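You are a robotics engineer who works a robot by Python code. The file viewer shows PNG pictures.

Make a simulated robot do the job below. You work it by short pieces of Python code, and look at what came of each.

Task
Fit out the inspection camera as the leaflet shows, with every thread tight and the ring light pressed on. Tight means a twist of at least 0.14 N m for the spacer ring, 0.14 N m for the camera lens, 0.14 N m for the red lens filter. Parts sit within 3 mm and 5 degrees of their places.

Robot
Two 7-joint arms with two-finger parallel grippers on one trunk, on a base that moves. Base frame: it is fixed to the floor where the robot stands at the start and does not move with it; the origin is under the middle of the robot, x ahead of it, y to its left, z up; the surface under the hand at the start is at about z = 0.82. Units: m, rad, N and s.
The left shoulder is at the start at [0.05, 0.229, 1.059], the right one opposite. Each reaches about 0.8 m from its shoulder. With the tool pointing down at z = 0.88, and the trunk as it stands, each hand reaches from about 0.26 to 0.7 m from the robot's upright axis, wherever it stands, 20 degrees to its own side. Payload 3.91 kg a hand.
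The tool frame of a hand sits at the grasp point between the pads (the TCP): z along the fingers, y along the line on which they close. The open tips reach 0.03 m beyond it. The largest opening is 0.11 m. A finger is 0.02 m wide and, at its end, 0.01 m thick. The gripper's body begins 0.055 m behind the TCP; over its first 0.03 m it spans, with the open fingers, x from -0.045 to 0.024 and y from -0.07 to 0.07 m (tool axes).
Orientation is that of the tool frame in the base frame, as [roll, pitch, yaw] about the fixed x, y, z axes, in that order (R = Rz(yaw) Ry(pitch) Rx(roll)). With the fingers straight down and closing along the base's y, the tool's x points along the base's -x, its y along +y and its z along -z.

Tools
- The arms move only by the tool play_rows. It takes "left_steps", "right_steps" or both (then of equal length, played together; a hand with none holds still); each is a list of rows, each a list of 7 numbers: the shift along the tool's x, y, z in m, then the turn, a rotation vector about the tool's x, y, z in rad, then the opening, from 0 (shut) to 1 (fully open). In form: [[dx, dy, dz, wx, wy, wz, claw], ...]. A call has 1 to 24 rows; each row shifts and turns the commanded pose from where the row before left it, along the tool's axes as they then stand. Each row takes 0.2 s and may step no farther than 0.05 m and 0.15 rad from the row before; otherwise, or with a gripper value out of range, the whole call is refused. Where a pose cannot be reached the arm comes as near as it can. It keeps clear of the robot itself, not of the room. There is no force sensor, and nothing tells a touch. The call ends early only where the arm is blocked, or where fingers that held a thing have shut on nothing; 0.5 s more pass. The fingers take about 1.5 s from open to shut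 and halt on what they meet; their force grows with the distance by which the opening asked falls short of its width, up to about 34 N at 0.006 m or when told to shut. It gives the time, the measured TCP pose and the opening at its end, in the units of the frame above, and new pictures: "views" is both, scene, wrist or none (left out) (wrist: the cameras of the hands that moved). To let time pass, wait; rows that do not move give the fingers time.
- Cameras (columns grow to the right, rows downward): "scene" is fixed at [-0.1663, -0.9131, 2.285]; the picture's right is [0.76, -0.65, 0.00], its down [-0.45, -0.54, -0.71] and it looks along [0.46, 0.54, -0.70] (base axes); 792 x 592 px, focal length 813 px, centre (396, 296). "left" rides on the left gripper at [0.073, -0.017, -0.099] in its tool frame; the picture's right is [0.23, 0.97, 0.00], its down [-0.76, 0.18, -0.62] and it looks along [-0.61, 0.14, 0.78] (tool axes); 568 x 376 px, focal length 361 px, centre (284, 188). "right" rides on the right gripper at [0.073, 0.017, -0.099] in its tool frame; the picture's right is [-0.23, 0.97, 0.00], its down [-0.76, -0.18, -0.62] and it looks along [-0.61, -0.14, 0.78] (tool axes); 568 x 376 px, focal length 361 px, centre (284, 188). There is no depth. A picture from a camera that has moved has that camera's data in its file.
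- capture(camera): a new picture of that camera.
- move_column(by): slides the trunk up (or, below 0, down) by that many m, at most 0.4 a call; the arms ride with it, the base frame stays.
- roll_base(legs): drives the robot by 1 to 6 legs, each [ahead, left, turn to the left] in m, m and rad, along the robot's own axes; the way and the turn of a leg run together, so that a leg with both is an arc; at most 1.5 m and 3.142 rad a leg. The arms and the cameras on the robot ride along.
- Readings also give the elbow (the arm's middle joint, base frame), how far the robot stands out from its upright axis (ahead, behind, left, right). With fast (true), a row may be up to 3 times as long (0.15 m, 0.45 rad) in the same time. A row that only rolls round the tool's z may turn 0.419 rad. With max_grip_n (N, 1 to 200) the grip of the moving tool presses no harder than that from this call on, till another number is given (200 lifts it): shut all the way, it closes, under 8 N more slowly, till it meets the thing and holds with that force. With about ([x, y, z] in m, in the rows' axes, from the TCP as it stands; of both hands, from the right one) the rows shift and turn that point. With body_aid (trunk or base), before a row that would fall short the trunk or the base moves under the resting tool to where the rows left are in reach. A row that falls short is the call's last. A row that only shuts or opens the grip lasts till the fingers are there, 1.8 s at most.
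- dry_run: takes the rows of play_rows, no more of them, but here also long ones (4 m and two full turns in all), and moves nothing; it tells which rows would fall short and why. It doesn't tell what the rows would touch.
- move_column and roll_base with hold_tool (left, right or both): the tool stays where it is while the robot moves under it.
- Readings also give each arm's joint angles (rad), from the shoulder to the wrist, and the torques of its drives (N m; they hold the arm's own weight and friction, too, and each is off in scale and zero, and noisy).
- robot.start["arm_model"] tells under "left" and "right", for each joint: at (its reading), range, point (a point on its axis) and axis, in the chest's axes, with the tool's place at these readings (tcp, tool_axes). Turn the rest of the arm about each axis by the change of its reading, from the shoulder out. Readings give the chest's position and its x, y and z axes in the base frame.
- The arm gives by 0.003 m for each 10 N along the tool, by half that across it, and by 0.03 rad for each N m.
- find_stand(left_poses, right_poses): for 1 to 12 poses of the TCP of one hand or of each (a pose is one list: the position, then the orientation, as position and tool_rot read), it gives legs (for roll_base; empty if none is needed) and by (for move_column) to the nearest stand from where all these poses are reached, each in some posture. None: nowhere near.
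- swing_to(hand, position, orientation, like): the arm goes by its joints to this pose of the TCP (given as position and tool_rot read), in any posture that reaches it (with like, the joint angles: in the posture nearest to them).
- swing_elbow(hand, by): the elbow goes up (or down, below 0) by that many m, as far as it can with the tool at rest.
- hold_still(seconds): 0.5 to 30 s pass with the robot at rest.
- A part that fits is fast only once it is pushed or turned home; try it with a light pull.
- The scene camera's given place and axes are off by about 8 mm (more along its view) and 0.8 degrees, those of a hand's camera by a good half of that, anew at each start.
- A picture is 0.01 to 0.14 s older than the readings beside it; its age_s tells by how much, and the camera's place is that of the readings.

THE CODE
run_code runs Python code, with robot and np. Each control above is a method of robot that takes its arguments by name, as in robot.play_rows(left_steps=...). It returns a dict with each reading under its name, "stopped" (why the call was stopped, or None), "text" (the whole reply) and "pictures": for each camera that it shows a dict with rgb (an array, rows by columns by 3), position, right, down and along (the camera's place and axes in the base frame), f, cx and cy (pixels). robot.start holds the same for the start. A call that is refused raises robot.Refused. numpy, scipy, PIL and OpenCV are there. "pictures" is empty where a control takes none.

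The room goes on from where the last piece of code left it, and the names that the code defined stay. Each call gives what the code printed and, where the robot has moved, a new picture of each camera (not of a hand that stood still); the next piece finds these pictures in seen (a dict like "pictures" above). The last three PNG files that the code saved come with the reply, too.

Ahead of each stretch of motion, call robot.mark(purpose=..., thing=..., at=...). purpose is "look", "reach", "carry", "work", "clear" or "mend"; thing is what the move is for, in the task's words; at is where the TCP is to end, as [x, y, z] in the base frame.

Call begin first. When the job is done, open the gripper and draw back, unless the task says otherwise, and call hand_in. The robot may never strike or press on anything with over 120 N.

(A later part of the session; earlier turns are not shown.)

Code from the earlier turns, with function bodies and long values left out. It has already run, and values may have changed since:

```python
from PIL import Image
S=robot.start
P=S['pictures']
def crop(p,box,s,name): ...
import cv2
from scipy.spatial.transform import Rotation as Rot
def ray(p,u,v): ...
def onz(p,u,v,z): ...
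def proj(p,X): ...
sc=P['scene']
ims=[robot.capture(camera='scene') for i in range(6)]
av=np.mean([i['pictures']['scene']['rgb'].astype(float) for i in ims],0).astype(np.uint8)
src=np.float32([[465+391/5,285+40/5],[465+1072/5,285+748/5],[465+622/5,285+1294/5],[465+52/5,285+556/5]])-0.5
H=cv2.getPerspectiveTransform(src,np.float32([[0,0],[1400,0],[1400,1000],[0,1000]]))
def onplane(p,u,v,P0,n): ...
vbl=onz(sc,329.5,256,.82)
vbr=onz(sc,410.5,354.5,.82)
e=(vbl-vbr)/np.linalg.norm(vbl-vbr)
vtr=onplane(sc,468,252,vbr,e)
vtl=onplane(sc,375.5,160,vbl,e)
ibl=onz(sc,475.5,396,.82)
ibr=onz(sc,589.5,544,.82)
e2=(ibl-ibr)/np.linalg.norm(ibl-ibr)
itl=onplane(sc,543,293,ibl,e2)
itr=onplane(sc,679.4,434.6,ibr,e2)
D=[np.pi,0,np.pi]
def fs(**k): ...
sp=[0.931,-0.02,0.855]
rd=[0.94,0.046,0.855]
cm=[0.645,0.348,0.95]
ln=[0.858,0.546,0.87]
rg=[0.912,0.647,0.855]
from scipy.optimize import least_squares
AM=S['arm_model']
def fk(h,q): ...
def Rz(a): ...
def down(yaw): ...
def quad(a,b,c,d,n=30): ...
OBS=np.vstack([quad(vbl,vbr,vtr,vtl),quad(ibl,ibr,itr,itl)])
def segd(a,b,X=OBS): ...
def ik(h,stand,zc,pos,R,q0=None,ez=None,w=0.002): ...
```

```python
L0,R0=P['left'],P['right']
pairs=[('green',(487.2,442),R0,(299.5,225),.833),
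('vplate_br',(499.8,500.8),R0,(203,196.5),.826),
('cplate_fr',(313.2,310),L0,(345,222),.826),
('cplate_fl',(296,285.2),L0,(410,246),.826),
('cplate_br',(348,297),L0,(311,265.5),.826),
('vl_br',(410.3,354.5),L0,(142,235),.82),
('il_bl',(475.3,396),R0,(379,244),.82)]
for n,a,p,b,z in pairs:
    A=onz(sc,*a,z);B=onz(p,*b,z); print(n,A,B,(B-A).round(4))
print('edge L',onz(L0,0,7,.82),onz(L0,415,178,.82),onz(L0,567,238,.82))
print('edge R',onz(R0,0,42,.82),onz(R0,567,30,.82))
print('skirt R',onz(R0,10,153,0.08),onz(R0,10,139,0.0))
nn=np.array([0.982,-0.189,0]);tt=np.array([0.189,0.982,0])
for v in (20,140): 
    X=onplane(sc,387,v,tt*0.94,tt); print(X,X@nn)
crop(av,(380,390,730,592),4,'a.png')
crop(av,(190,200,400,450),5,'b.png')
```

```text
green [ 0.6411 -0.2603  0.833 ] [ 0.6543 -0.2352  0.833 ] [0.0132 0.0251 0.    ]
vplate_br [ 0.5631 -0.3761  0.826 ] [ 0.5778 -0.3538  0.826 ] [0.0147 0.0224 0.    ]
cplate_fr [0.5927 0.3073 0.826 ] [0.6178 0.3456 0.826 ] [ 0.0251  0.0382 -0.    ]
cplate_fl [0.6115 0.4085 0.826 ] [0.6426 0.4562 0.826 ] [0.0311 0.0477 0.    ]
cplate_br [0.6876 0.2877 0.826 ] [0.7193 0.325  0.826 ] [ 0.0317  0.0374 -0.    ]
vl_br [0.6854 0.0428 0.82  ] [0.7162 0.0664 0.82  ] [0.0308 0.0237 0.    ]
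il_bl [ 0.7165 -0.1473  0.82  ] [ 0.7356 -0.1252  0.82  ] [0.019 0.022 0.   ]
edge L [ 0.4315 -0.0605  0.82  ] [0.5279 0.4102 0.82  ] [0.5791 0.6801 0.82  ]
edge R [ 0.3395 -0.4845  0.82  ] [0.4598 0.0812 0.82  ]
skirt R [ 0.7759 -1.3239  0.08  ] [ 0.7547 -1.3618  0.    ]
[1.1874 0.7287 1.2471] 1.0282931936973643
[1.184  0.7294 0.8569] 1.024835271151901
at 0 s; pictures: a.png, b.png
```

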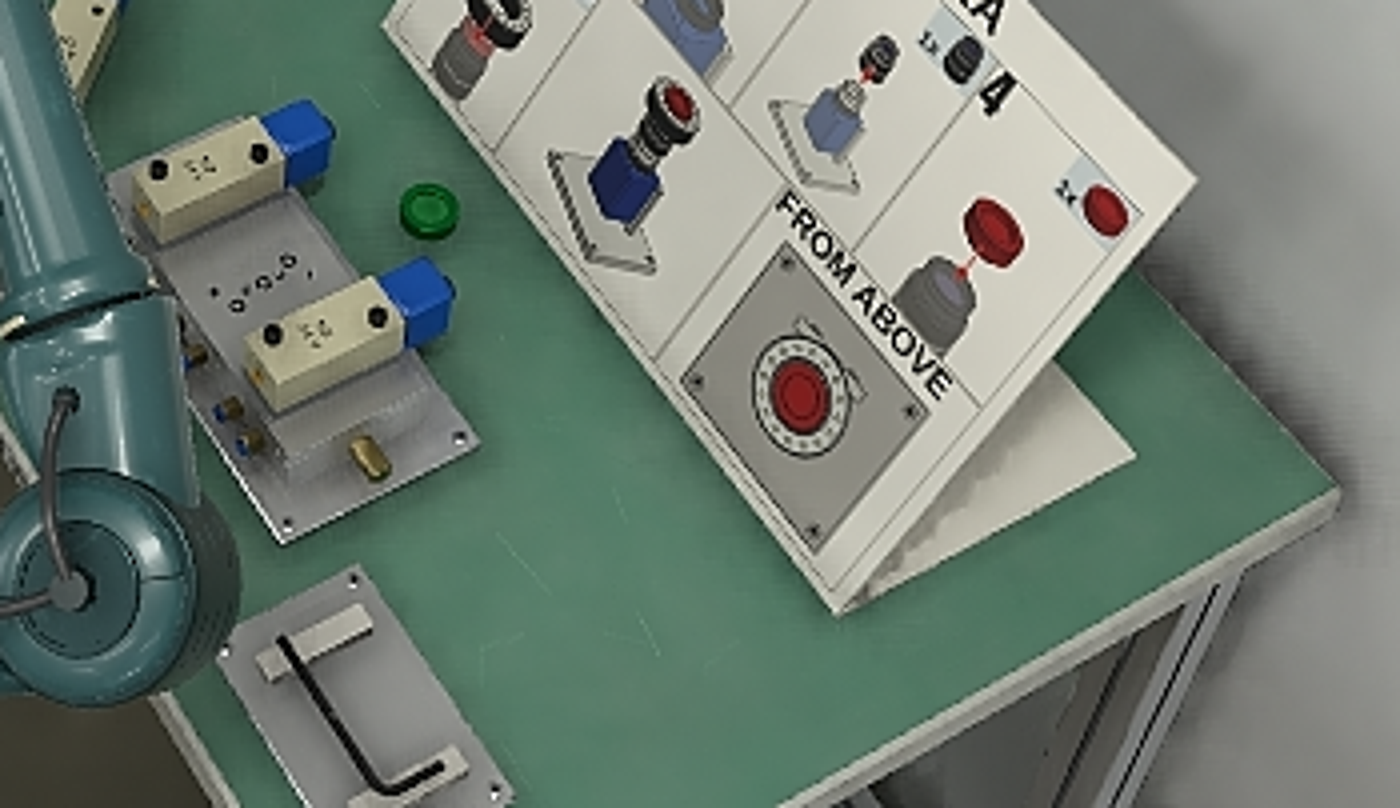

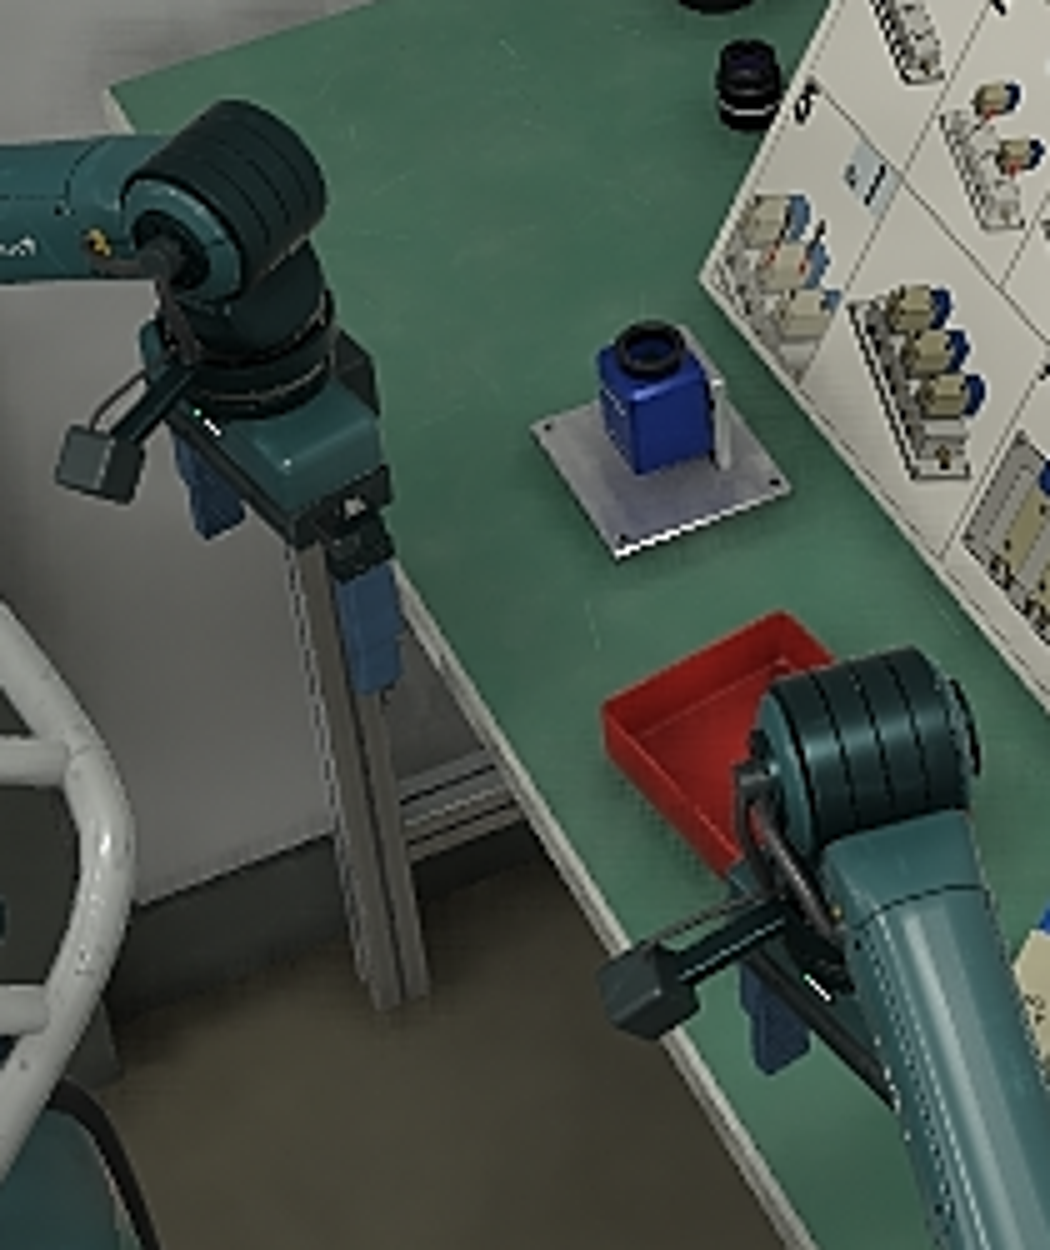

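```python
def toolpose(r,h): return np.array(r[h+'_position']),Rot.from_euler('xyz',r[h+'_tool_rot']).as_matrix()
def camR(p): return np.stack([p['right'],p['down'],p['along']],1)
def adj(p,d):
    q=dict(p); C=camR(p); q['position']=p['position']+C@d[:3]; C=C@Rot.from_rotvec(d[3:6]).as_matrix()
    q['right'],q['down'],q['along']=C.T; return q
A_=lambda u,v:(380+u/4,390+v/4); B_=lambda u,v:(190+u/5,200+v/5); H_=lambda u,v:(u/2,v/2)
cp=[(A_(460,437),'right',H_(415,385),1),(A_(288,524),'right',H_(388,246),1),(A_(225,652),'right',H_(295,146),1),(A_(353,581),'right',H_(326,266),1),(A_(495,792),'right',H_(124,269),1),
(A_(159,170),'right',H_(703,345),0),(A_(260,154),'right',H_(668,418),0),(A_(272,334),'right',H_(487,349),0),(A_(378,317),'right',H_(468,420),0),(A_(429,211),'right',H_(599,449),0),
(B_(622,541),'left',H_(695,457),1),(B_(548,427),'left',H_(807,494),1),(B_(775,482),'left',H_(636,529),1)]
kn=[(B_(378,688),[0.3662,0.1985-0.064,1.063]),(B_(224,530),[0.3662,0.2535,1.063]),(B_(785,1067),[0.369,-0.139,1.076])]
def f(x):
    s=adj(sc,x[:6]); c={'left':adj(L0,x[6:12]),'right':adj(R0,x[12:18])}; X=x[19:].reshape(-1,3)
    r=[x[:3]/.01,x[3:6]/.012,x[6:9]/.004,x[9:12]/.007,x[12:15]/.004,x[15:18]/.007,[(x[18]-.827)/.008]]
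    for (a,h,b,fl),Xi in zip(cp,X):
        r+= [(proj(s,Xi)-a)/.5,(proj(c[h],Xi)-b)/.7]
        if fl: r.append([(Xi[2]-x[18])/.0015])
    for a,Xi in kn: r.append((proj(s,Xi)-a)/1.5)
    return np.concatenate(r)
x0=np.r_[np.zeros(18),.827,np.concatenate([onz(sc,*a,.83) for a,_,_,_ in cp])]
so=least_squares(f,x0); x=so.x; print(so.cost,x[:6],x[6:12],x[12:18],x[18]); print(x[19:].reshape(-1,3))
dS=x[:6].copy(); s2=adj(sc,dS); ZT=x[18]-.006
NT=lambda X:np.round([X@nn,X@tt],3)
for n,(u,v,z) in dict(ring=(333.2,193,.016),lens=(339.7,217,.022),cam=(320,269.3,.078),red=(486.2,303,.006),spacer=(502.3,319.5,.008),tab1=(211,218,0),tab2=(387,162,0),tab3=(714.5,512,0)).items():
    X=onz(s2,u,v,ZT+z); print(n,X,NT(X))
vbl=onz(s2,329.5,256,ZT); vbr=onz(s2,410.5,354.5,ZT); e=(vbl-vbr)/np.linalg.norm(vbl-vbr)
vtr=onplane(s2,468,252,vbr,e); vtl=onplane(s2,375.5,160,vbl,e)
ibl=onz(s2,475.5,396,ZT); ibr=onz(s2,589.5,544,ZT); e2=(ibl-ibr)/np.linalg.norm(ibl-ibr)
itl=onplane(s2,543,293,ibl,e2); itr=onplane(s2,679.4,434.6,ibr,e2)
for X in (vbl,vbr,vtr,vtl,ibl,ibr,itl,itr): print(X,NT(X))
OBS=np.vstack([quad(vbl,vbr,vtr,vtl),quad(ibl,ibr,itr,itl)])
for uv in [(213,403),(297,377),(0,497),(70,470),(268,402)]: print(uv,NT(onz(s2,*uv,0)))
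```

```text
8.589858141779311 [ 0.0018 -0.     -0.0013  0.013  -0.001   0.005 ] [-0.0023 -0.0036  0.0017  0.0056 -0.0041  0.0009] [-0.0005  0.0017 -0.0013  0.002  -0.0012 -0.007 ] 0.8215954025192118
[[ 0.5756 -0.3478  0.8231]
 [ 0.4729 -0.3268  0.8226]
 [ 0.4045 -0.3553  0.82  ]
 [ 0.4773 -0.3695  0.8214]
 [ 0.4523 -0.4918  0.8207]
 [ 0.5362 -0.1563  0.8887]
 [ 0.5847 -0.1824  0.8881]
 [ 0.5107 -0.2707  0.8919]
 [ 0.5593 -0.2972  0.89  ]
 [ 0.6623 -0.2373  0.8244]
 [ 0.6246  0.3471  0.8218]
 [ 0.6441  0.4415  0.8211]
 [ 0.7095  0.329   0.822 ]]
ring [0.9475 0.6933 0.8316] [0.799 0.86 ]
lens [0.8884 0.5841 0.8376] [0.762 0.741]
cam [0.6792 0.3891 0.8936] [0.593 0.51 ]
red [0.9702 0.0747 0.8216] [0.939 0.257]
spacer [0.9575 0.0051 0.8236] [0.939 0.186]
tab1 [0.6188 0.8459 0.8156] [0.448 0.948]
tab2 [1.1854 0.7296 0.8156] [1.026 0.941]
tab3 [ 0.8979 -0.6552  0.8156] [ 1.006 -0.474]
[0.7788 0.489  0.8156] [0.672 0.627]
[0.7098 0.0715 0.8156] [0.683 0.204]
[0.8585 0.0469 1.0758] [0.834 0.208]
[0.9289 0.4641 1.0765] [0.824 0.631]
[ 0.7394 -0.1227  0.8156] [0.749 0.019]
[ 0.6489 -0.5366  0.8156] [ 0.739 -0.404]
[ 0.8869 -0.1549  1.0763] [0.9   0.015]
[ 0.7956 -0.5686  1.0788] [ 0.889 -0.408]
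(213, 403) [0.329 0.982]
(297, 377) [0.639 0.944]
(0, 497) [-0.405  0.956]
(70, 470) [-0.183  0.949]
(268, 402) [0.501 0.889]
at 0 s; pictures: none, as the robot has not moved
```

```python
sp=np.array([0.9575,0.005,0.853]);rd=np.array([0.970,0.075,0.853]);cm=np.array([0.679,0.389,0.935]);cm2=cm+[0,0,.13]
def XY(n,t): return (n*nn+t*tt)[:2]
for n0,t0,hd in [(.25,.03,.9),(.25,.06,.9),(.25,.06,1.05),(.25,.03,1.05),(.25,.0,1.05),(.25,0.0,1.2),(.25,-.03,1.2),(.23,.03,1.1)]:
  for zc in [1.24]:
    st=(*XY(n0,t0),hd); print('stand',n0,t0,np.round(st,3),zc)
    for n,p in dict(sp=sp,rd=rd,cm=cm,cm2=cm2).items():
        q,er,W=ik('right',st,zc,np.array(p),None)
        print('  ',n,q.round(2),'err %.4f'%er,'elbow',W[3].round(3),'clr %.3f'%segd(W[3],W[5]))
```

```text
stand 0.25 0.03 [ 0.251 -0.018  0.9  ] 1.24
   sp [ 1.21  1.11 -1.72  1.05 -1.47  1.08 -1.93] err 0.0000 elbow [ 0.762 -0.176  1.182] clr 0.090
   rd [ 1.21  0.88 -1.66  0.78 -1.47  1.15 -1.93] err 0.0000 elbow [ 0.762 -0.106  1.164] clr 0.055
   cm [ 1.42  0.18 -1.7   0.9  -1.6   1.35 -1.93] err 0.0000 elbow [0.679 0.095 1.19 ] clr 0.197
   cm2 [ 1.63  0.22 -1.63  1.   -1.5   1.56 -1.93] err 0.0000 elbow [0.69  0.089 1.256] clr 0.232
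stand 0.25 0.06 [0.257 0.012 0.9  ] 1.24
   sp [ 1.21  1.2  -1.75  1.13 -1.46  1.05 -1.93] err 0.0000 elbow [ 0.763 -0.171  1.19 ] clr 0.094
   rd [ 1.21  0.99 -1.68  0.91 -1.47  1.12 -1.93] err 0.0000 elbow [ 0.77  -0.109  1.172] clr 0.060
   cm [ 1.41  0.3  -1.69  1.12 -1.63  1.35 -1.93] err 0.0000 elbow [0.709 0.097 1.191] clr 0.174
   cm2 [ 1.62  0.34 -1.61  1.21 -1.52  1.57 -1.93] err 0.0000 elbow [0.718 0.091 1.255] clr 0.215
stand 0.25 0.06 [0.257 0.012 1.05 ] 1.24
   sp [ 1.24  1.43 -1.88  1.24 -1.38  0.95 -1.93] err 0.0000 elbow [ 0.773 -0.16   1.214] clr 0.097
   rd [ 1.2   1.24 -1.76  1.07 -1.4   1.04 -1.93] err 0.0000 elbow [ 0.784 -0.107  1.193] clr 0.069
   cm [ 1.41  0.55 -1.68  1.34 -1.66  1.35 -1.93] err 0.0000 elbow [0.741 0.103 1.193] clr 0.153
   cm2 [ 1.62  0.59 -1.59  1.41 -1.53  1.58 -1.93] err 0.0000 elbow [0.749 0.097 1.252] clr 0.197
stand 0.25 0.03 [ 0.251 -0.018  1.05 ] 1.24
   sp [ 1.22  1.35 -1.83  1.18 -1.39  0.99 -1.93] err 0.0000 elbow [ 0.773 -0.168  1.205] clr 0.098
   rd [ 1.19  1.15 -1.72  0.98 -1.41  1.07 -1.93] err 0.0000 elbow [ 0.779 -0.11   1.184] clr 0.066
   cm [ 1.41  0.45 -1.68  1.16 -1.63  1.35 -1.93] err 0.0000 elbow [0.718 0.099 1.192] clr 0.168
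   cm2 [ 1.62  0.49 -1.61  1.24 -1.53  1.57 -1.93] err 0.0000 elbow [0.727 0.092 1.253] clr 0.209
stand 0.25 0.0 [ 0.246 -0.047  1.05 ] 1.24
   sp [ 1.2   1.27 -1.78  1.1  -1.4   1.02 -1.93] err 0.0000 elbow [ 0.771 -0.174  1.196] clr 0.094
   rd [ 1.19  1.05 -1.68  0.85 -1.41  1.11 -1.93] err 0.0000 elbow [ 0.772 -0.11   1.174] clr 0.061
   cm [ 1.41  0.34 -1.69  0.95 -1.6   1.35 -1.93] err 0.0000 elbow [0.689 0.096 1.191] clr 0.190
   cm2 [ 1.62  0.38 -1.62  1.04 -1.51  1.57 -1.93] err 0.0000 elbow [0.7   0.089 1.254] clr 0.225
stand 0.25 0.0 [ 0.246 -0.047  1.2  ] 1.24
   sp [ 1.25  1.49 -1.94  1.2  -1.3   0.92 -1.93] err 0.0000 elbow [ 0.778 -0.159  1.219] clr 0.098
   rd [ 1.18  1.3  -1.79  1.   -1.32  1.02 -1.93] err 0.0000 elbow [ 0.784 -0.104  1.197] clr 0.069
   cm [ 1.41  0.62 -1.67  1.2  -1.63  1.34 -1.93] err 0.0000 elbow [0.724 0.1   1.195] clr 0.167
   cm2 [ 1.62  0.66 -1.6   1.27 -1.53  1.58 -1.93] err 0.0000 elbow [0.732 0.093 1.252] clr 0.205
stand 0.25 -0.03 [ 0.24  -0.077  1.2  ] 1.24
   sp [ 1.21  1.41 -1.87  1.12 -1.31  0.96 -1.93] err 0.0000 elbow [ 0.776 -0.166  1.211] clr 0.099
   rd [ 1.16  1.21 -1.73  0.89 -1.32  1.06 -1.93] err 0.0000 elbow [ 0.777 -0.106  1.185] clr 0.065
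   cm [ 1.41  0.51 -1.67  0.99 -1.59  1.34 -1.93] err 0.0000 elbow [0.696 0.097 1.193] clr 0.186
   cm2 [ 1.62  0.55 -1.62  1.08 -1.52  1.57 -1.93] err 0.0000 elbow [0.706 0.09  1.253] clr 0.220
stand 0.23 0.03 [ 0.232 -0.014  1.1  ] 1.24
   sp [ 1.2   1.39 -1.85  1.09 -1.3   0.97 -1.93] err 0.0000 elbow [ 0.758 -0.148  1.207] clr 0.091
   rd [ 1.16  1.19 -1.72  0.89 -1.34  1.07 -1.93] err 0.0000 elbow [ 0.763 -0.092  1.184] clr 0.056
   cm [ 1.41  0.57 -1.68  1.21 -1.63  1.34 -1.93] err 0.0000 elbow [0.713 0.098 1.194] clr 0.173
   cm2 [ 1.62  0.6  -1.6   1.28 -1.53  1.58 -1.93] err 0.0000 elbow [0.721 0.091 1.252] clr 0.211
at 0 s; pictures: none, as the robot has not moved
```

```python
def leg_to(cur,goal):
    th=goal[2]-cur[2]; d=Rz(-cur[2]-th/2)[:2,:2]@(np.array(goal[:2])-cur[:2])
    k=1 if abs(th)<1e-6 else (th/2)/np.sin(th/2)
    return [float(d[0]*k),float(d[1]*k),float(th)]
robot.mark(purpose='reach',thing='spacer ring',at=[0.957,0.005,0.853])
r=robot.move_column(by=0.18); print(r['text'])
LOG=[]
def snap(h,r,tag):
    p=robot.capture(camera=h)['pictures'][h]; pos,R=toolpose(r,h)
    LOG.append(dict(h=h,p=p,pos=pos,R=R,q=np.array(r[h+'_joint angles']),w=r[h+'_grip_width'],tag=tag,r=r)); return len(LOG)-1
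snap('right',r,'up');snap('left',r,'up')
r=robot.roll_base(legs=[leg_to(np.array([0,0,0.]),(0.26,0.01,1.12))]); print(r['text'])
print(snap('right',r,'stand1'))
```

```text
time_s: 2.9
left_position: [0.3673, 0.1983, 1.2718]
left_tool_rot: [-3.142, 0.0, -3.139]
left_grip_width: 0.1099
left_joint angles: [1.944, 0.82, -1.269, 1.892, -1.107, 2.011, -1.923]
left_joint torques: [10.59, -0.99, 5.09, -1.48, 0.24, 0.23, 0.15]
left_elbow: [0.2546, 0.4444, 1.327]
right_position: [0.3704, -0.1923, 1.2846]
right_tool_rot: [3.14, 0.001, -3.141]
right_grip_width: 0.1101
right_joint angles: [2.0, 0.796, -1.306, 1.852, -1.08, 2.011, -1.934]
right_joint torques: [10.67, -1.85, 4.84, -3.25, 0.02, 0.25, -0.06]
right_elbow: [0.2589, -0.4385, 1.3365]
trunk travel left (down, up): [-0.459, 0.044]
robot x, y, heading: [-0.0001, 0.0008, 0.005]
stands out: [0.414, 0.295, 0.51, 0.504]
chest position: [0.0008, -0.0013, 1.239]
chest axes: [[1.0, 0.0, -0.0002], [0.0, 1.0, 0.0], [0.0002, 0.0, 1.0]]
time_s: 10.2
left_position: [0.2535, 0.4203, 1.2747]
left_tool_rot: [-3.14, 0.0, -2.075]
left_grip_width: 0.1099
left_joint angles: [1.946, 0.82, -1.269, 1.892, -1.107, 2.012, -1.923]
left_joint torques: [10.52, -0.92, 4.91, -2.16, 0.22, 0.16, 0.18]
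left_elbow: [-0.0104, 0.4444, 1.3261]
right_position: [0.5971, 0.2332, 1.2862]
right_tool_rot: [-3.141, 0.0, -2.077]
right_grip_width: 0.1101
right_joint angles: [2.002, 0.796, -1.306, 1.85, -1.08, 2.011, -1.934]
right_joint torques: [10.01, -1.31, 4.65, -3.01, -0.07, 0.11, -0.02]
right_elbow: [0.7561, 0.0139, 1.3383]
trunk travel left (down, up): [-0.459, 0.044]
robot x, y, heading: [0.2433, 0.0041, 1.061]
stands out: [0.414, 0.295, 0.51, 0.504]
chest position: [0.2479, 0.0035, 1.2394]
chest axes: [[0.4843, 0.8749, 0.0], [-0.8749, 0.4843, 0.0], [0.0, 0.0, 1.0]]
stopped in leg 1: the robot was blocked (the scanner: something stands in the base's way); the commanded pose is now the measured one
2
at 10 s; pictures: scene, right, left
```

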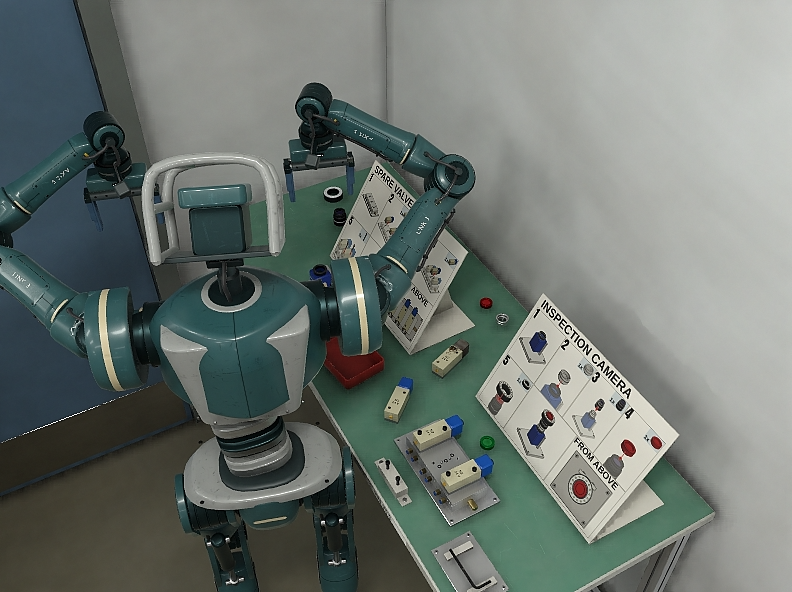

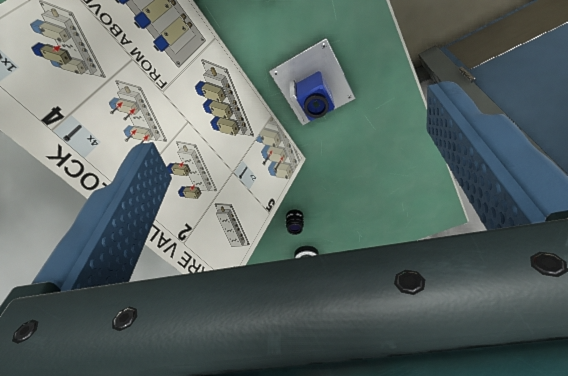

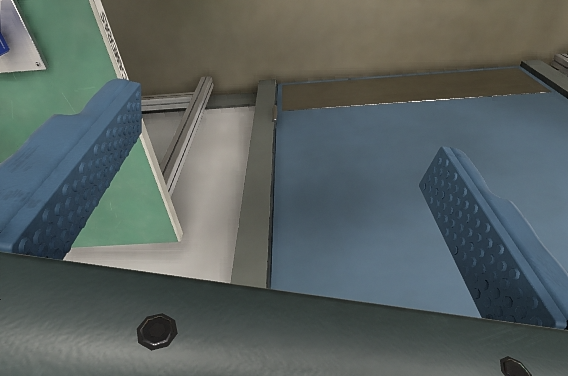

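```python
cur=r
def stand(r):
    c=r['chest position']; a=r['chest axes'][0]; return (c[0],c[1],np.arctan2(a[1],a[0])),c[2]
st,zc=stand(cur)
for n,p in dict(sp=sp,rd=rd,cm=cm,cm2=cm2,sph=sp+[0,0,.28],rdh=rd+[0,0,.28]).items():
    q,er,W=ik('right',st,zc,np.array(p),None)
    print('  ',n,q.round(2),'err %.4f'%er,'elbow',W[3].round(3),'clr %.3f'%segd(W[3],W[5]))
for z in (.8,.85,.9,.95): print(z,NT(onz(s2,355,465,z)),NT(onz(s2,176,492,z)),(onz(s2,355,465,z)+onz(s2,176,492,z))/2)
for yaw in (0.6,1.0,1.38):
    for n,p in dict(sp=sp,rd=rd,cm=cm).items():
        q,er,W=ik('right',st,zc,np.array(p),down(yaw),q0=[1.24,1.43,-1.88,1.24,-1.38,0.95,0]); print(yaw,n,q.round(2),round(er,4))
crop(seen['scene'],(160,380,460,592),5,'a.png')
crop(seen['right'],(230,20,400,270),5,'b.png')
```

```text
sp [ 1.23  1.41 -1.87  1.19 -1.36  0.96 -1.93] err 0.0000 elbow [ 0.768 -0.156  1.211] clr 0.095
   rd [ 1.19  1.22 -1.75  1.01 -1.38  1.05 -1.93] err 0.0000 elbow [ 0.777 -0.102  1.19 ] clr 0.065
   cm [ 1.41  0.56 -1.68  1.3  -1.65  1.35 -1.93] err 0.0000 elbow [0.732 0.101 1.193] clr 0.160
   cm2 [ 1.62  0.59 -1.6   1.37 -1.53  1.58 -1.93] err 0.0000 elbow [0.74  0.095 1.252] clr 0.201
   sph [ 1.79  1.58 -1.51  1.37 -1.63  1.84 -1.93] err 0.0000 elbow [ 0.752 -0.2    1.244] clr 0.192
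   rdh [ 1.79  1.38 -1.56  1.22 -1.61  1.8  -1.93] err 0.0000 elbow [ 0.773 -0.142  1.256] clr 0.201
0.8 [ 0.425 -0.001] [0.066 0.125] [0.2528 0.0145 0.8   ]
0.85 [ 0.411 -0.032] [0.064 0.09 ] [ 0.2388 -0.0168  0.85  ]
0.9 [ 0.397 -0.064] [0.062 0.054] [ 0.2247 -0.048   0.9   ]
0.95 [ 0.383 -0.095] [0.06  0.019] [ 0.2106 -0.0793  0.95  ]
0.6 sp [ 1.19  1.41 -1.82  1.19 -1.37  0.97 -2.96] 0.0001
0.6 rd [ 1.2   1.22 -1.77  1.02 -1.38  1.04 -2.92] 0.0001
0.6 cm [ 1.51  0.54 -1.85  1.3  -1.54  1.26 -1.92] 0.0001
1.0 sp [ 1.29  1.41 -1.95  1.19 -1.34  0.95  2.92] 0.0001
1.0 rd [ 1.35  1.21 -2.01  1.02 -1.27  0.99  2.94] 0.0001
1.0 cm [ 1.36  0.02 -2.57  0.03 -0.48  1.48  3.  ] 0.1101
1.38 sp [ 1.28  1.41 -1.94  1.19 -1.34  0.95  2.54] 0.0001
1.38 rd [ 1.33  1.21 -1.98  1.02 -1.28  0.99  2.56] 0.0001
1.38 cm [ 1.75  0.27 -2.57  0.99 -0.63  1.    3.  ] 0.0613
at 10 s; pictures: a.png, b.png
```

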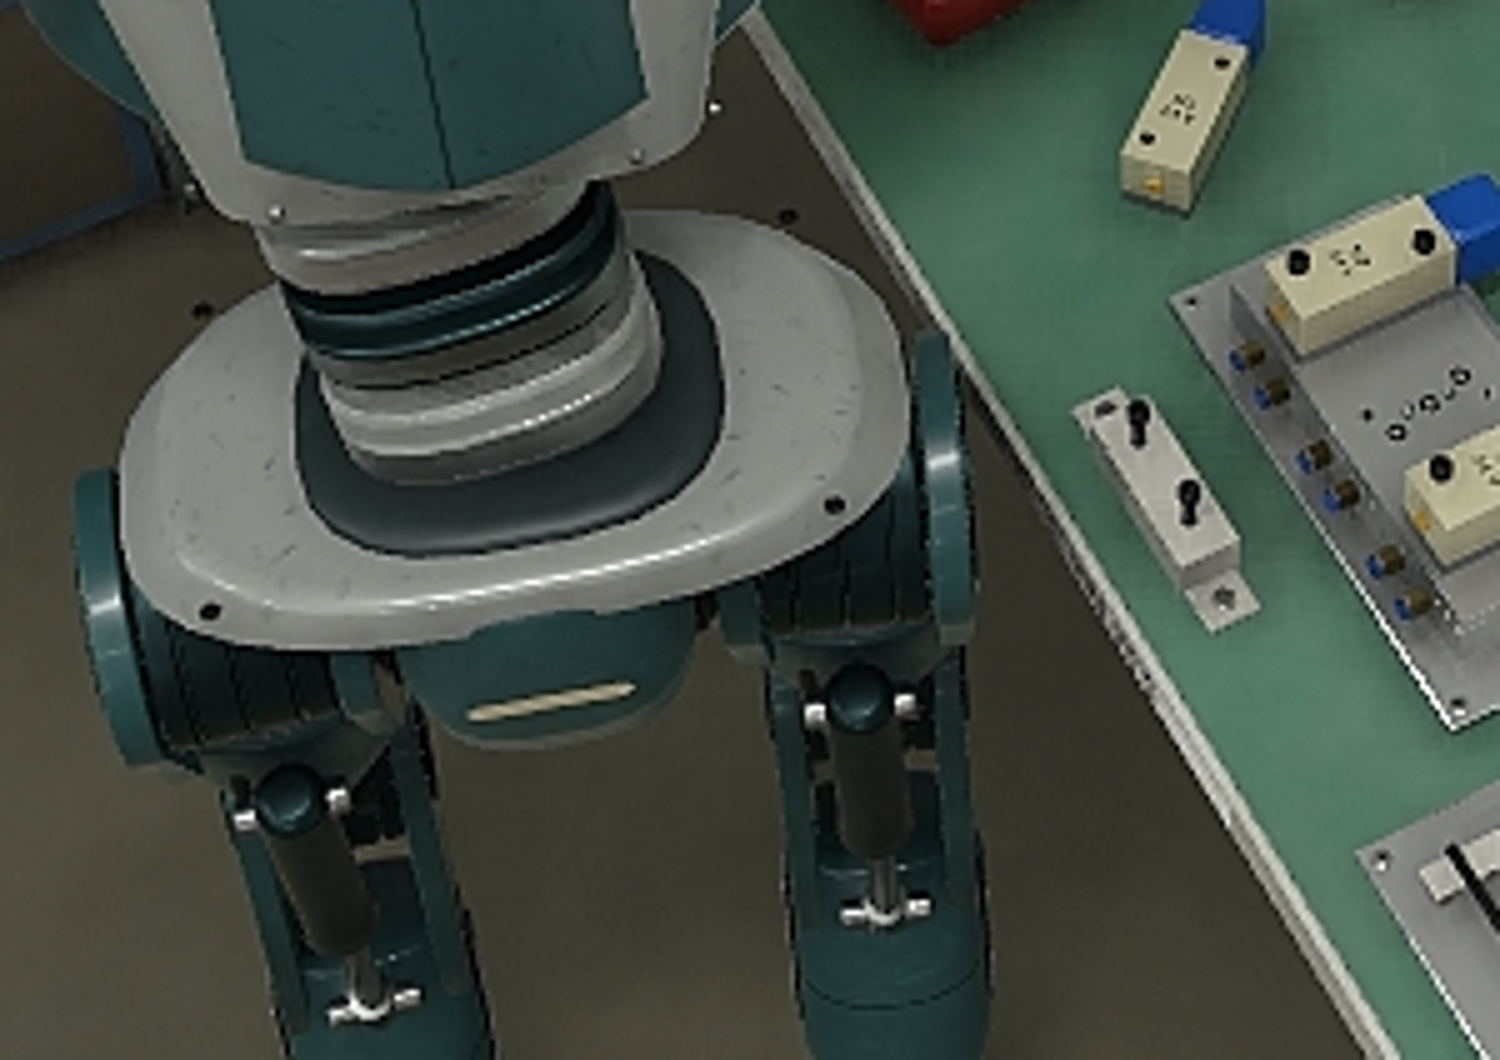

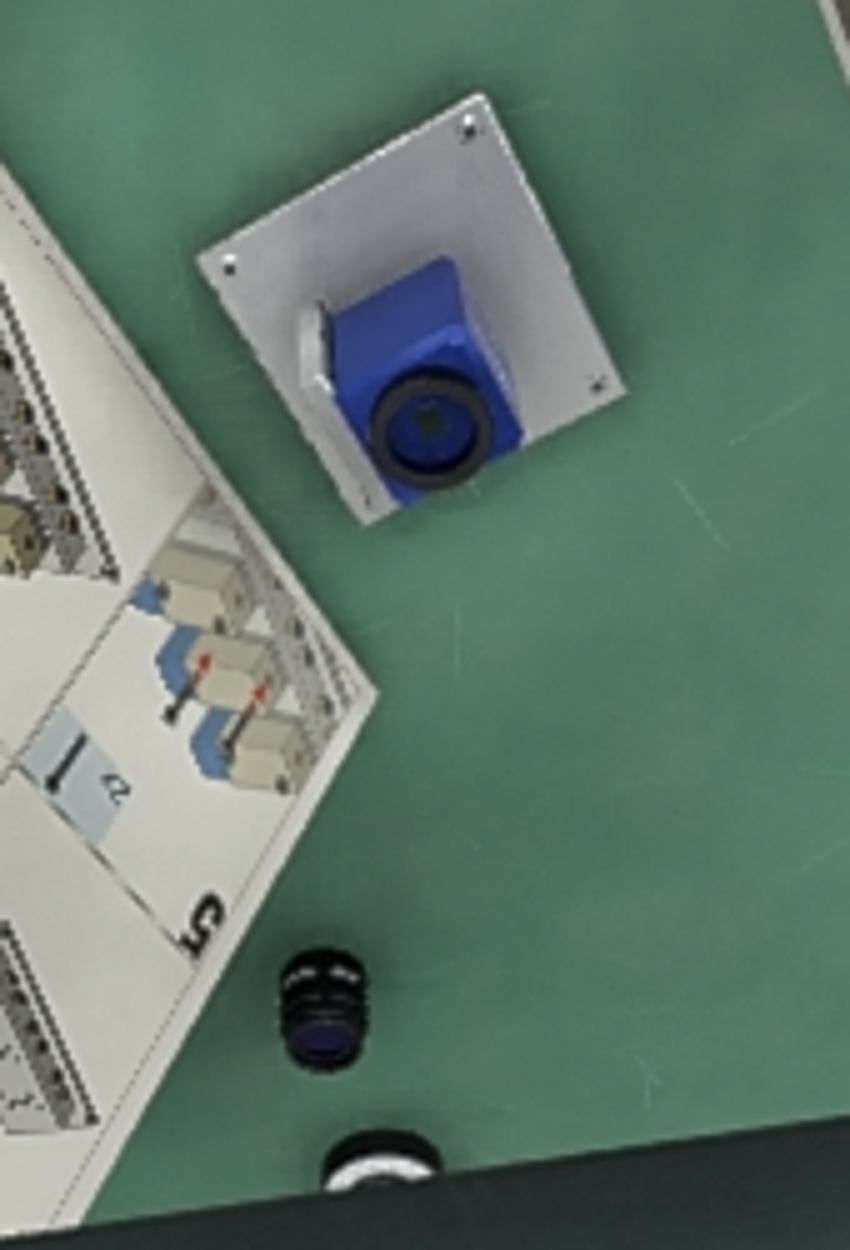

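```python
CMD={h:[*toolpose(cur,h),1.0] for h in ('left','right')}
def yaw_of(R): return np.arctan2(-R[1,0],-R[0,0])
def mkrows(h,wps,vmax=0.04,wmax=0.13,nmin=2):
    # wps: list of (pos,yaw(absolute, unwrapped near the current one),opening in m or None); smooth path through them
    p0,R0_,c0=CMD[h]; y0=YAW[h]
    pts=[np.r_[p0,y0,c0]]
    for p,y,o in wps: pts.append(np.r_[p,pts[-1][3] if y is None else y,pts[-1][4] if o is None else o/0.11])
    pts=np.array(pts); d=np.diff(pts,axis=0)
    L=np.maximum(np.maximum(np.linalg.norm(d[:,:3],axis=1)/vmax,abs(d[:,3])/wmax),1e-3); s=np.r_[0,np.cumsum(L)]
    n=max(nmin,int(np.ceil(s[-1]+1.3))) if s[-1]>1 else nmin
    v=np.ones(n)
    if n>=4: v[[0,-1]]=.5; v[[1,-2]]=.85
    u=np.cumsum(v)/v.sum()*s[-1]
    from scipy.interpolate import PchipInterpolator
    Q=PchipInterpolator(s,pts)(u)
    tilt=Rot.from_matrix(R0_@down(y0).T).as_rotvec()
    rows=[];p,R=p0,R0_
    for k,qq in enumerate(Q):
        fr=u[k]/s[-1]
        Rn=Rot.from_rotvec(tilt*(1-fr)+TILT[h]*fr).as_matrix()@down(qq[3])
        rows.append([*map(float,R.T@(qq[:3]-p)),*map(float,Rot.from_matrix(R.T@Rn).as_rotvec()),float(np.clip(qq[4],0,1))]); p,R=qq[:3],Rn
    return rows,[p,R,rows[-1][6]],Q[-1][3]
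YAW={h:yaw_of(CMD[h][1]) for h in CMD}; TILT={h:np.zeros(3) for h in CMD}
def show(h,r):
    p,R=toolpose(r,h)
    print('t',r['time_s'],'pos',p,'d(mm)',((p-CMD[h][0])*1e3).round(1),'drot',Rot.from_matrix(R@CMD[h][1].T).as_rotvec().round(3),'w',r[h+'_grip_width'],'stop',r['stopped'])
    print('   q',r[h+'_joint angles'],'tq',r[h+'_joint torques'],'el',r[h+'_elbow'],'zc',r['chest position'][2])
def go(h,wps,tag='',grip=None,**k):
    global cur
    rows,c,y=mkrows(h,wps,**k)
    for i in range(0,len(rows),24):
        kw={h+'_steps':rows[i:i+24]}
        if grip: kw['max_grip_n']=grip
        cur=robot.play_rows(**kw)
        if cur['stopped']:
            print(cur['text']); CMD[h]=[*toolpose(cur,h),c[2]]; yy=yaw_of(CMD[h][1]); YAW[h]=yy+2*np.pi*np.round((y-yy)/2/np.pi); show(h,cur); raise RuntimeError('stopped')
    CMD[h]=c; YAW[h]=y; show(h,cur); i=snap(h,cur,tag); LOG[i]['cmd']=(c[0].copy(),c[1].copy()); print('   log',i); return i
w=[([0.80,0.06,1.23],None,None),([0.92,-0.02,1.15],0.5,0.065)]
w=[([0.92,-0.02,1.15],0.5,0.065)]
rows,_,_=mkrows('right',w); print(len(rows)); d=robot.dry_run(right_steps=rows); print(d)
```

```text
13
{'stopped': None, 'text': 'right hand would fall short: row 9, 10, 11, 12, 13 (row 9: joint 1, 6 at its end (1 is at the shoulder); short by 0.025 m and 0.035 rad; another posture of the arm reaches the last pose; with body_aid the robot looks for a place from which the rows are in reach)', 'right hand would fall short': 'row 9, 10, 11, 12, 13 (row 9: joint 1, 6 at its end (1 is at the shoulder); short by 0.025 m and 0.035 rad; another posture of the arm reaches the last pose; with body_aid the robot looks for a place from which the rows are in reach)', 'pictures': {}}
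at 10 s; pictures: scene
```

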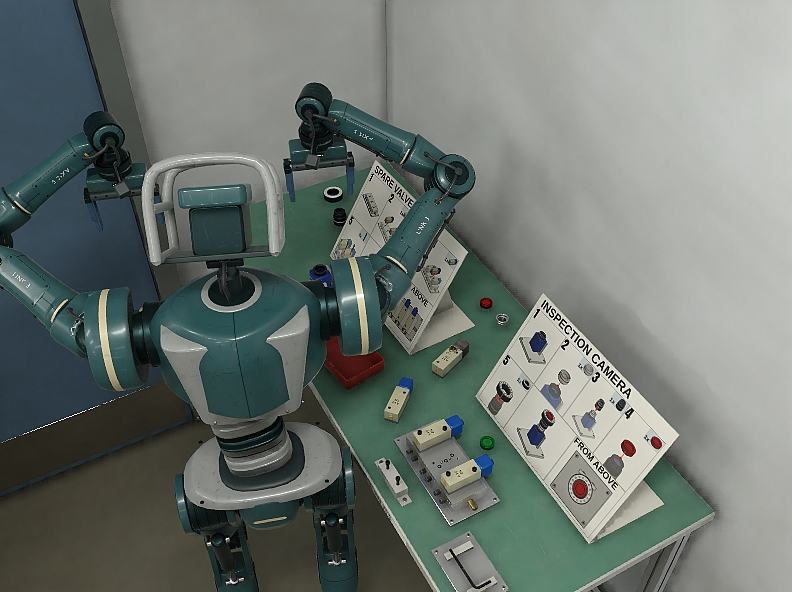

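```python
def dry(h,w,**k):
    rows,_,_=mkrows(h,w,**k); d=robot.dry_run(**{h+'_steps':rows[:24]}); print(len(rows),d['text'])
dry('right',[([0.76,0.15,1.17],0.8,.09),([0.94,0.0,1.14],0.45,0.065)])
dry('right',[([0.80,0.15,1.16],0.75,.09),([0.95,0.02,1.135],0.45,0.065)])
dry('right',[([0.80,0.15,1.16],0.75,.09),([0.95,0.01,1.135],0.45,0.065),(sp,.45,None)])
dry('right',[([0.95,0.02,1.135],0.45,0.065)])
```

```text
13 every row is in reach
13 every row is in reach
20 every row is in reach
13 every row is in reach
at 10 s; pictures: scene
```

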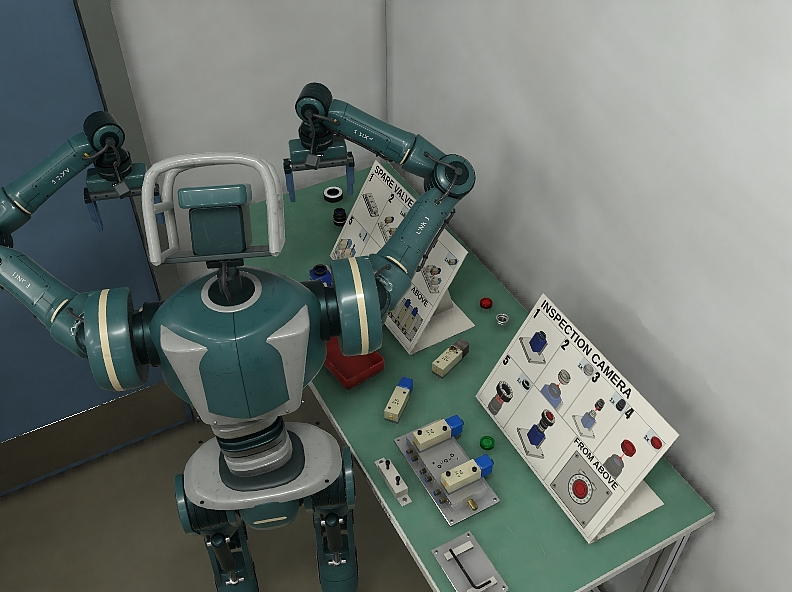

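```python
i=go('right',[([0.76,0.15,1.18],0.8,.09),([0.94,0.0,1.135],0.45,0.065)],'sp_hover')
crop(LOG[i]['p'],(0,0,568,376),2,'a.png')
```

```text
t 13.4 pos [ 0.9401 -0.001   1.1356] d(mm) [ 0.1 -1.   0.6] drot [ 0.     0.001 -0.002] w 0.0645 stop None
   q [1.806, 1.635, -1.513, 1.477, -1.614, 1.862, -2.691] tq [4.84, -3.31, 5.42, -0.11, -0.1, 0.19, -0.02] el [0.7442, -0.2104, 1.2391] zc 1.2395
   log 3
at 13 s; pictures: scene, right, a.png
```

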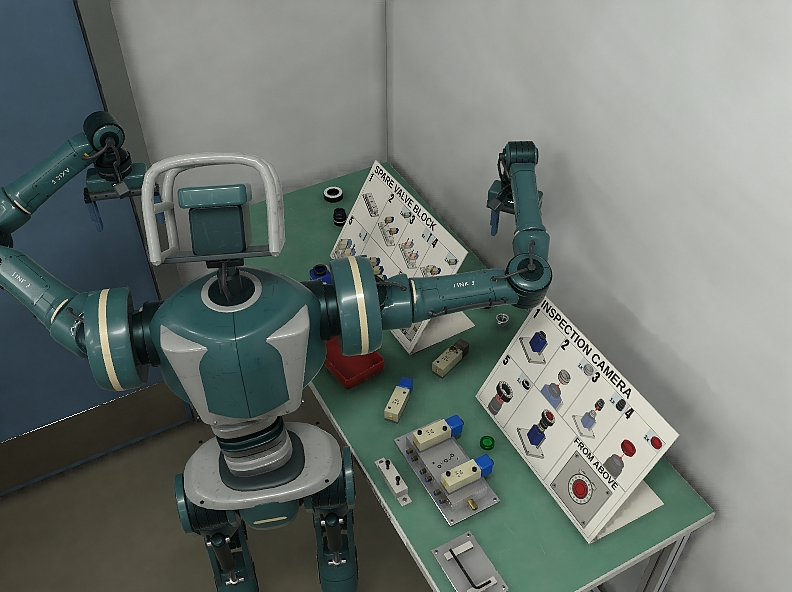

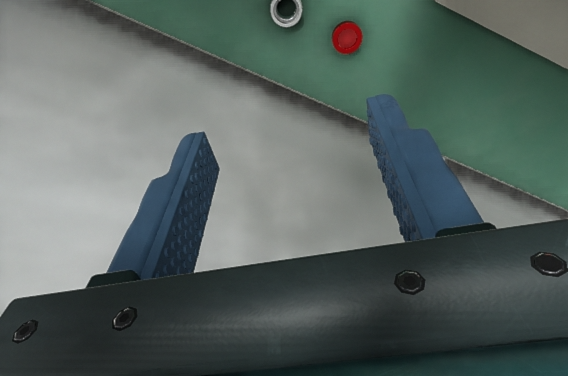

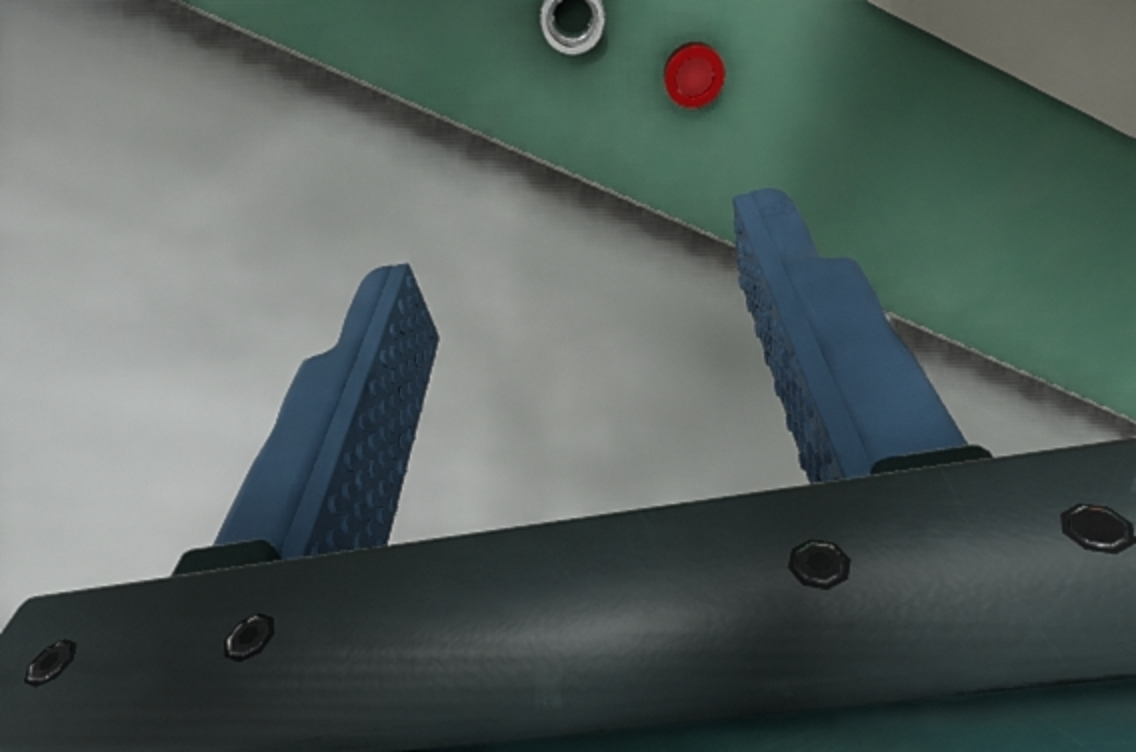

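```python
p=LOG[3]['p']
print(onz(p,286.3,11,.835),onz(p,347.3,38,.828),NT(onz(p,85,0,.818)),NT(onz(p,567,212,.818)))
CAM0={}
for h,i in (('right',0),('left',1)):
    l=LOG[i]; C=l['R'].T@camR(l['p']); U,_,Vt=np.linalg.svd(C); C=U@Vt
    CAM0[h]=dict(position=l['R'].T@(l['p']['position']-l['pos']),right=C[:,0],down=C[:,1],along=C[:,2],f=360.9,cx=284.,cy=188.)
    print(CAM0[h])
for w in (.11,.0645):
    print(proj(CAM0['right'],[[x,y*w/2,.03] for y in (-1,1) for x in (.01,-.01)]))
def tile(items,s,name,gam=1.0):
    ims=[]
    for a,box in items:
        a=a['rgb'] if isinstance(a,dict) else a
        a=(255*(a/255.)**gam).astype(np.uint8)
        im=Image.fromarray(a).crop(box); ims.append(np.array(im.resize((im.width*s,im.height*s),Image.BICUBIC)))
    rows=[np.hstack(ims[i:i+2]) for i in range(0,len(ims),2)]
    Image.fromarray(np.vstack(rows)).save(name)
tile([(LOG[2]['p'],(125,130,185,190)),(LOG[0]['p'],(410,75,470,135)),(LOG[3]['p'],(175,120,235,180)),(LOG[3]['p'],(350,85,410,145))],10,'a.png',.7)
```

```text
[0.9502 0.0044 0.835 ] [0.9634 0.0748 0.828 ] [ 1.009 -0.01 ] [1.024 0.7  ]
{'position': array([ 0.0748,  0.0173, -0.1004]), 'right': array([-0.2283,  0.9736,  0.0019]), 'down': array([-0.7622, -0.1775, -0.6225]), 'along': array([-0.6057, -0.1436,  0.7826]), 'f': 360.9, 'cx': 284.0, 'cy': 188.0}
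{'position': array([ 0.0734, -0.0157, -0.1004]), 'right': array([0.2266, 0.974 , 0.0016]), 'down': array([-0.7619,  0.1783, -0.6227]), 'along': array([-0.6068,  0.1399,  0.7825]), 'f': 360.9, 'cx': 284.0, 'cy': 188.0}
[[152.3207 142.8351]
 [172.1177 179.7558]
 [421.3772  85.7306]
 [421.2675 131.2634]]
[[203.2708 132.0215]
 [219.6262 170.5091]
 [360.7233  98.6038]
 [365.4725 142.1228]]
at 13 s; pictures: a.png
```

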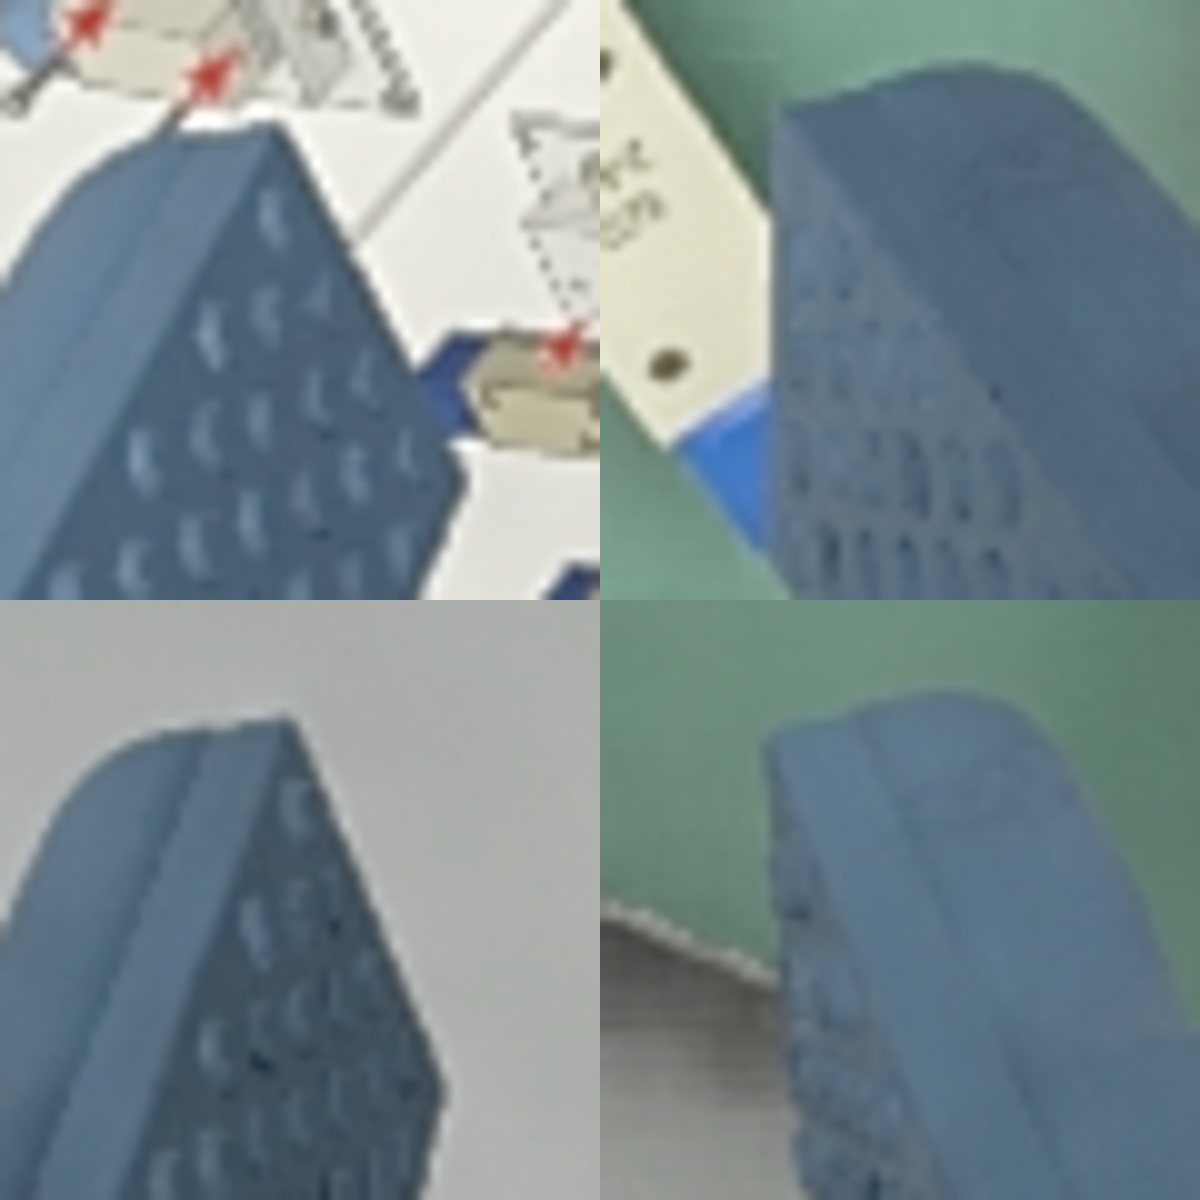

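```python
i=go('right',[([0.949,0.003,0.93],0.5,0.06)],'sp_near')
for l in LOG:
    print(l['h'],l['tag'],l['R'].T@(l['p']['position']-l['pos']),Rot.from_matrix(l['R'].T@camR(l['p'])).as_rotvec())
    st_,zc_=stand(l['r']); B=np.array(l['r']['chest axes']).T; print('   fk-read',(B@fk(l['h'],l['q'])[0]+l['r']['chest position']-l['pos'])*1e3)
crop(LOG[i]['p'],(200,20,460,200),5,'a.png')
```

```text
t 15.2 pos [0.9479 0.002  0.9277] d(mm) [-1.1 -1.  -2.3] drot [ 0.003  0.    -0.   ] w 0.0615 stop None
   q [1.422, 1.571, -1.819, 1.389, -1.494, 1.18, -2.773] tq [5.8, 3.05, 5.39, -1.41, -0.14, 0.11, 0.0] el [0.7511, -0.1974, 1.2318] zc 1.2396
   log 4
right up [ 0.0748  0.0173 -0.1004] [-0.4757 -0.6036  1.7242]
   fk-read [-1.0266 -2.3056  0.6759]
left up [ 0.0734 -0.0157 -0.1004] [-0.5657 -0.4512  1.2876]
   fk-read [ 0.475  -1.8485  0.6407]
right stand1 [ 0.0742  0.0184 -0.0993] [-0.4771 -0.6002  1.7236]
   fk-read [-1.3465 -0.6758  0.4252]
right sp_hover [ 0.0743  0.0179 -0.0971] [-0.4788 -0.6027  1.7216]
   fk-read [-1.7153 -0.2814 -0.0396]
right sp_near [ 0.0727  0.0185 -0.1002] [-0.4785 -0.603   1.7242]
   fk-read [-0.3415 -0.1589  1.4913]
at 15 s; pictures: scene, right, a.png
```

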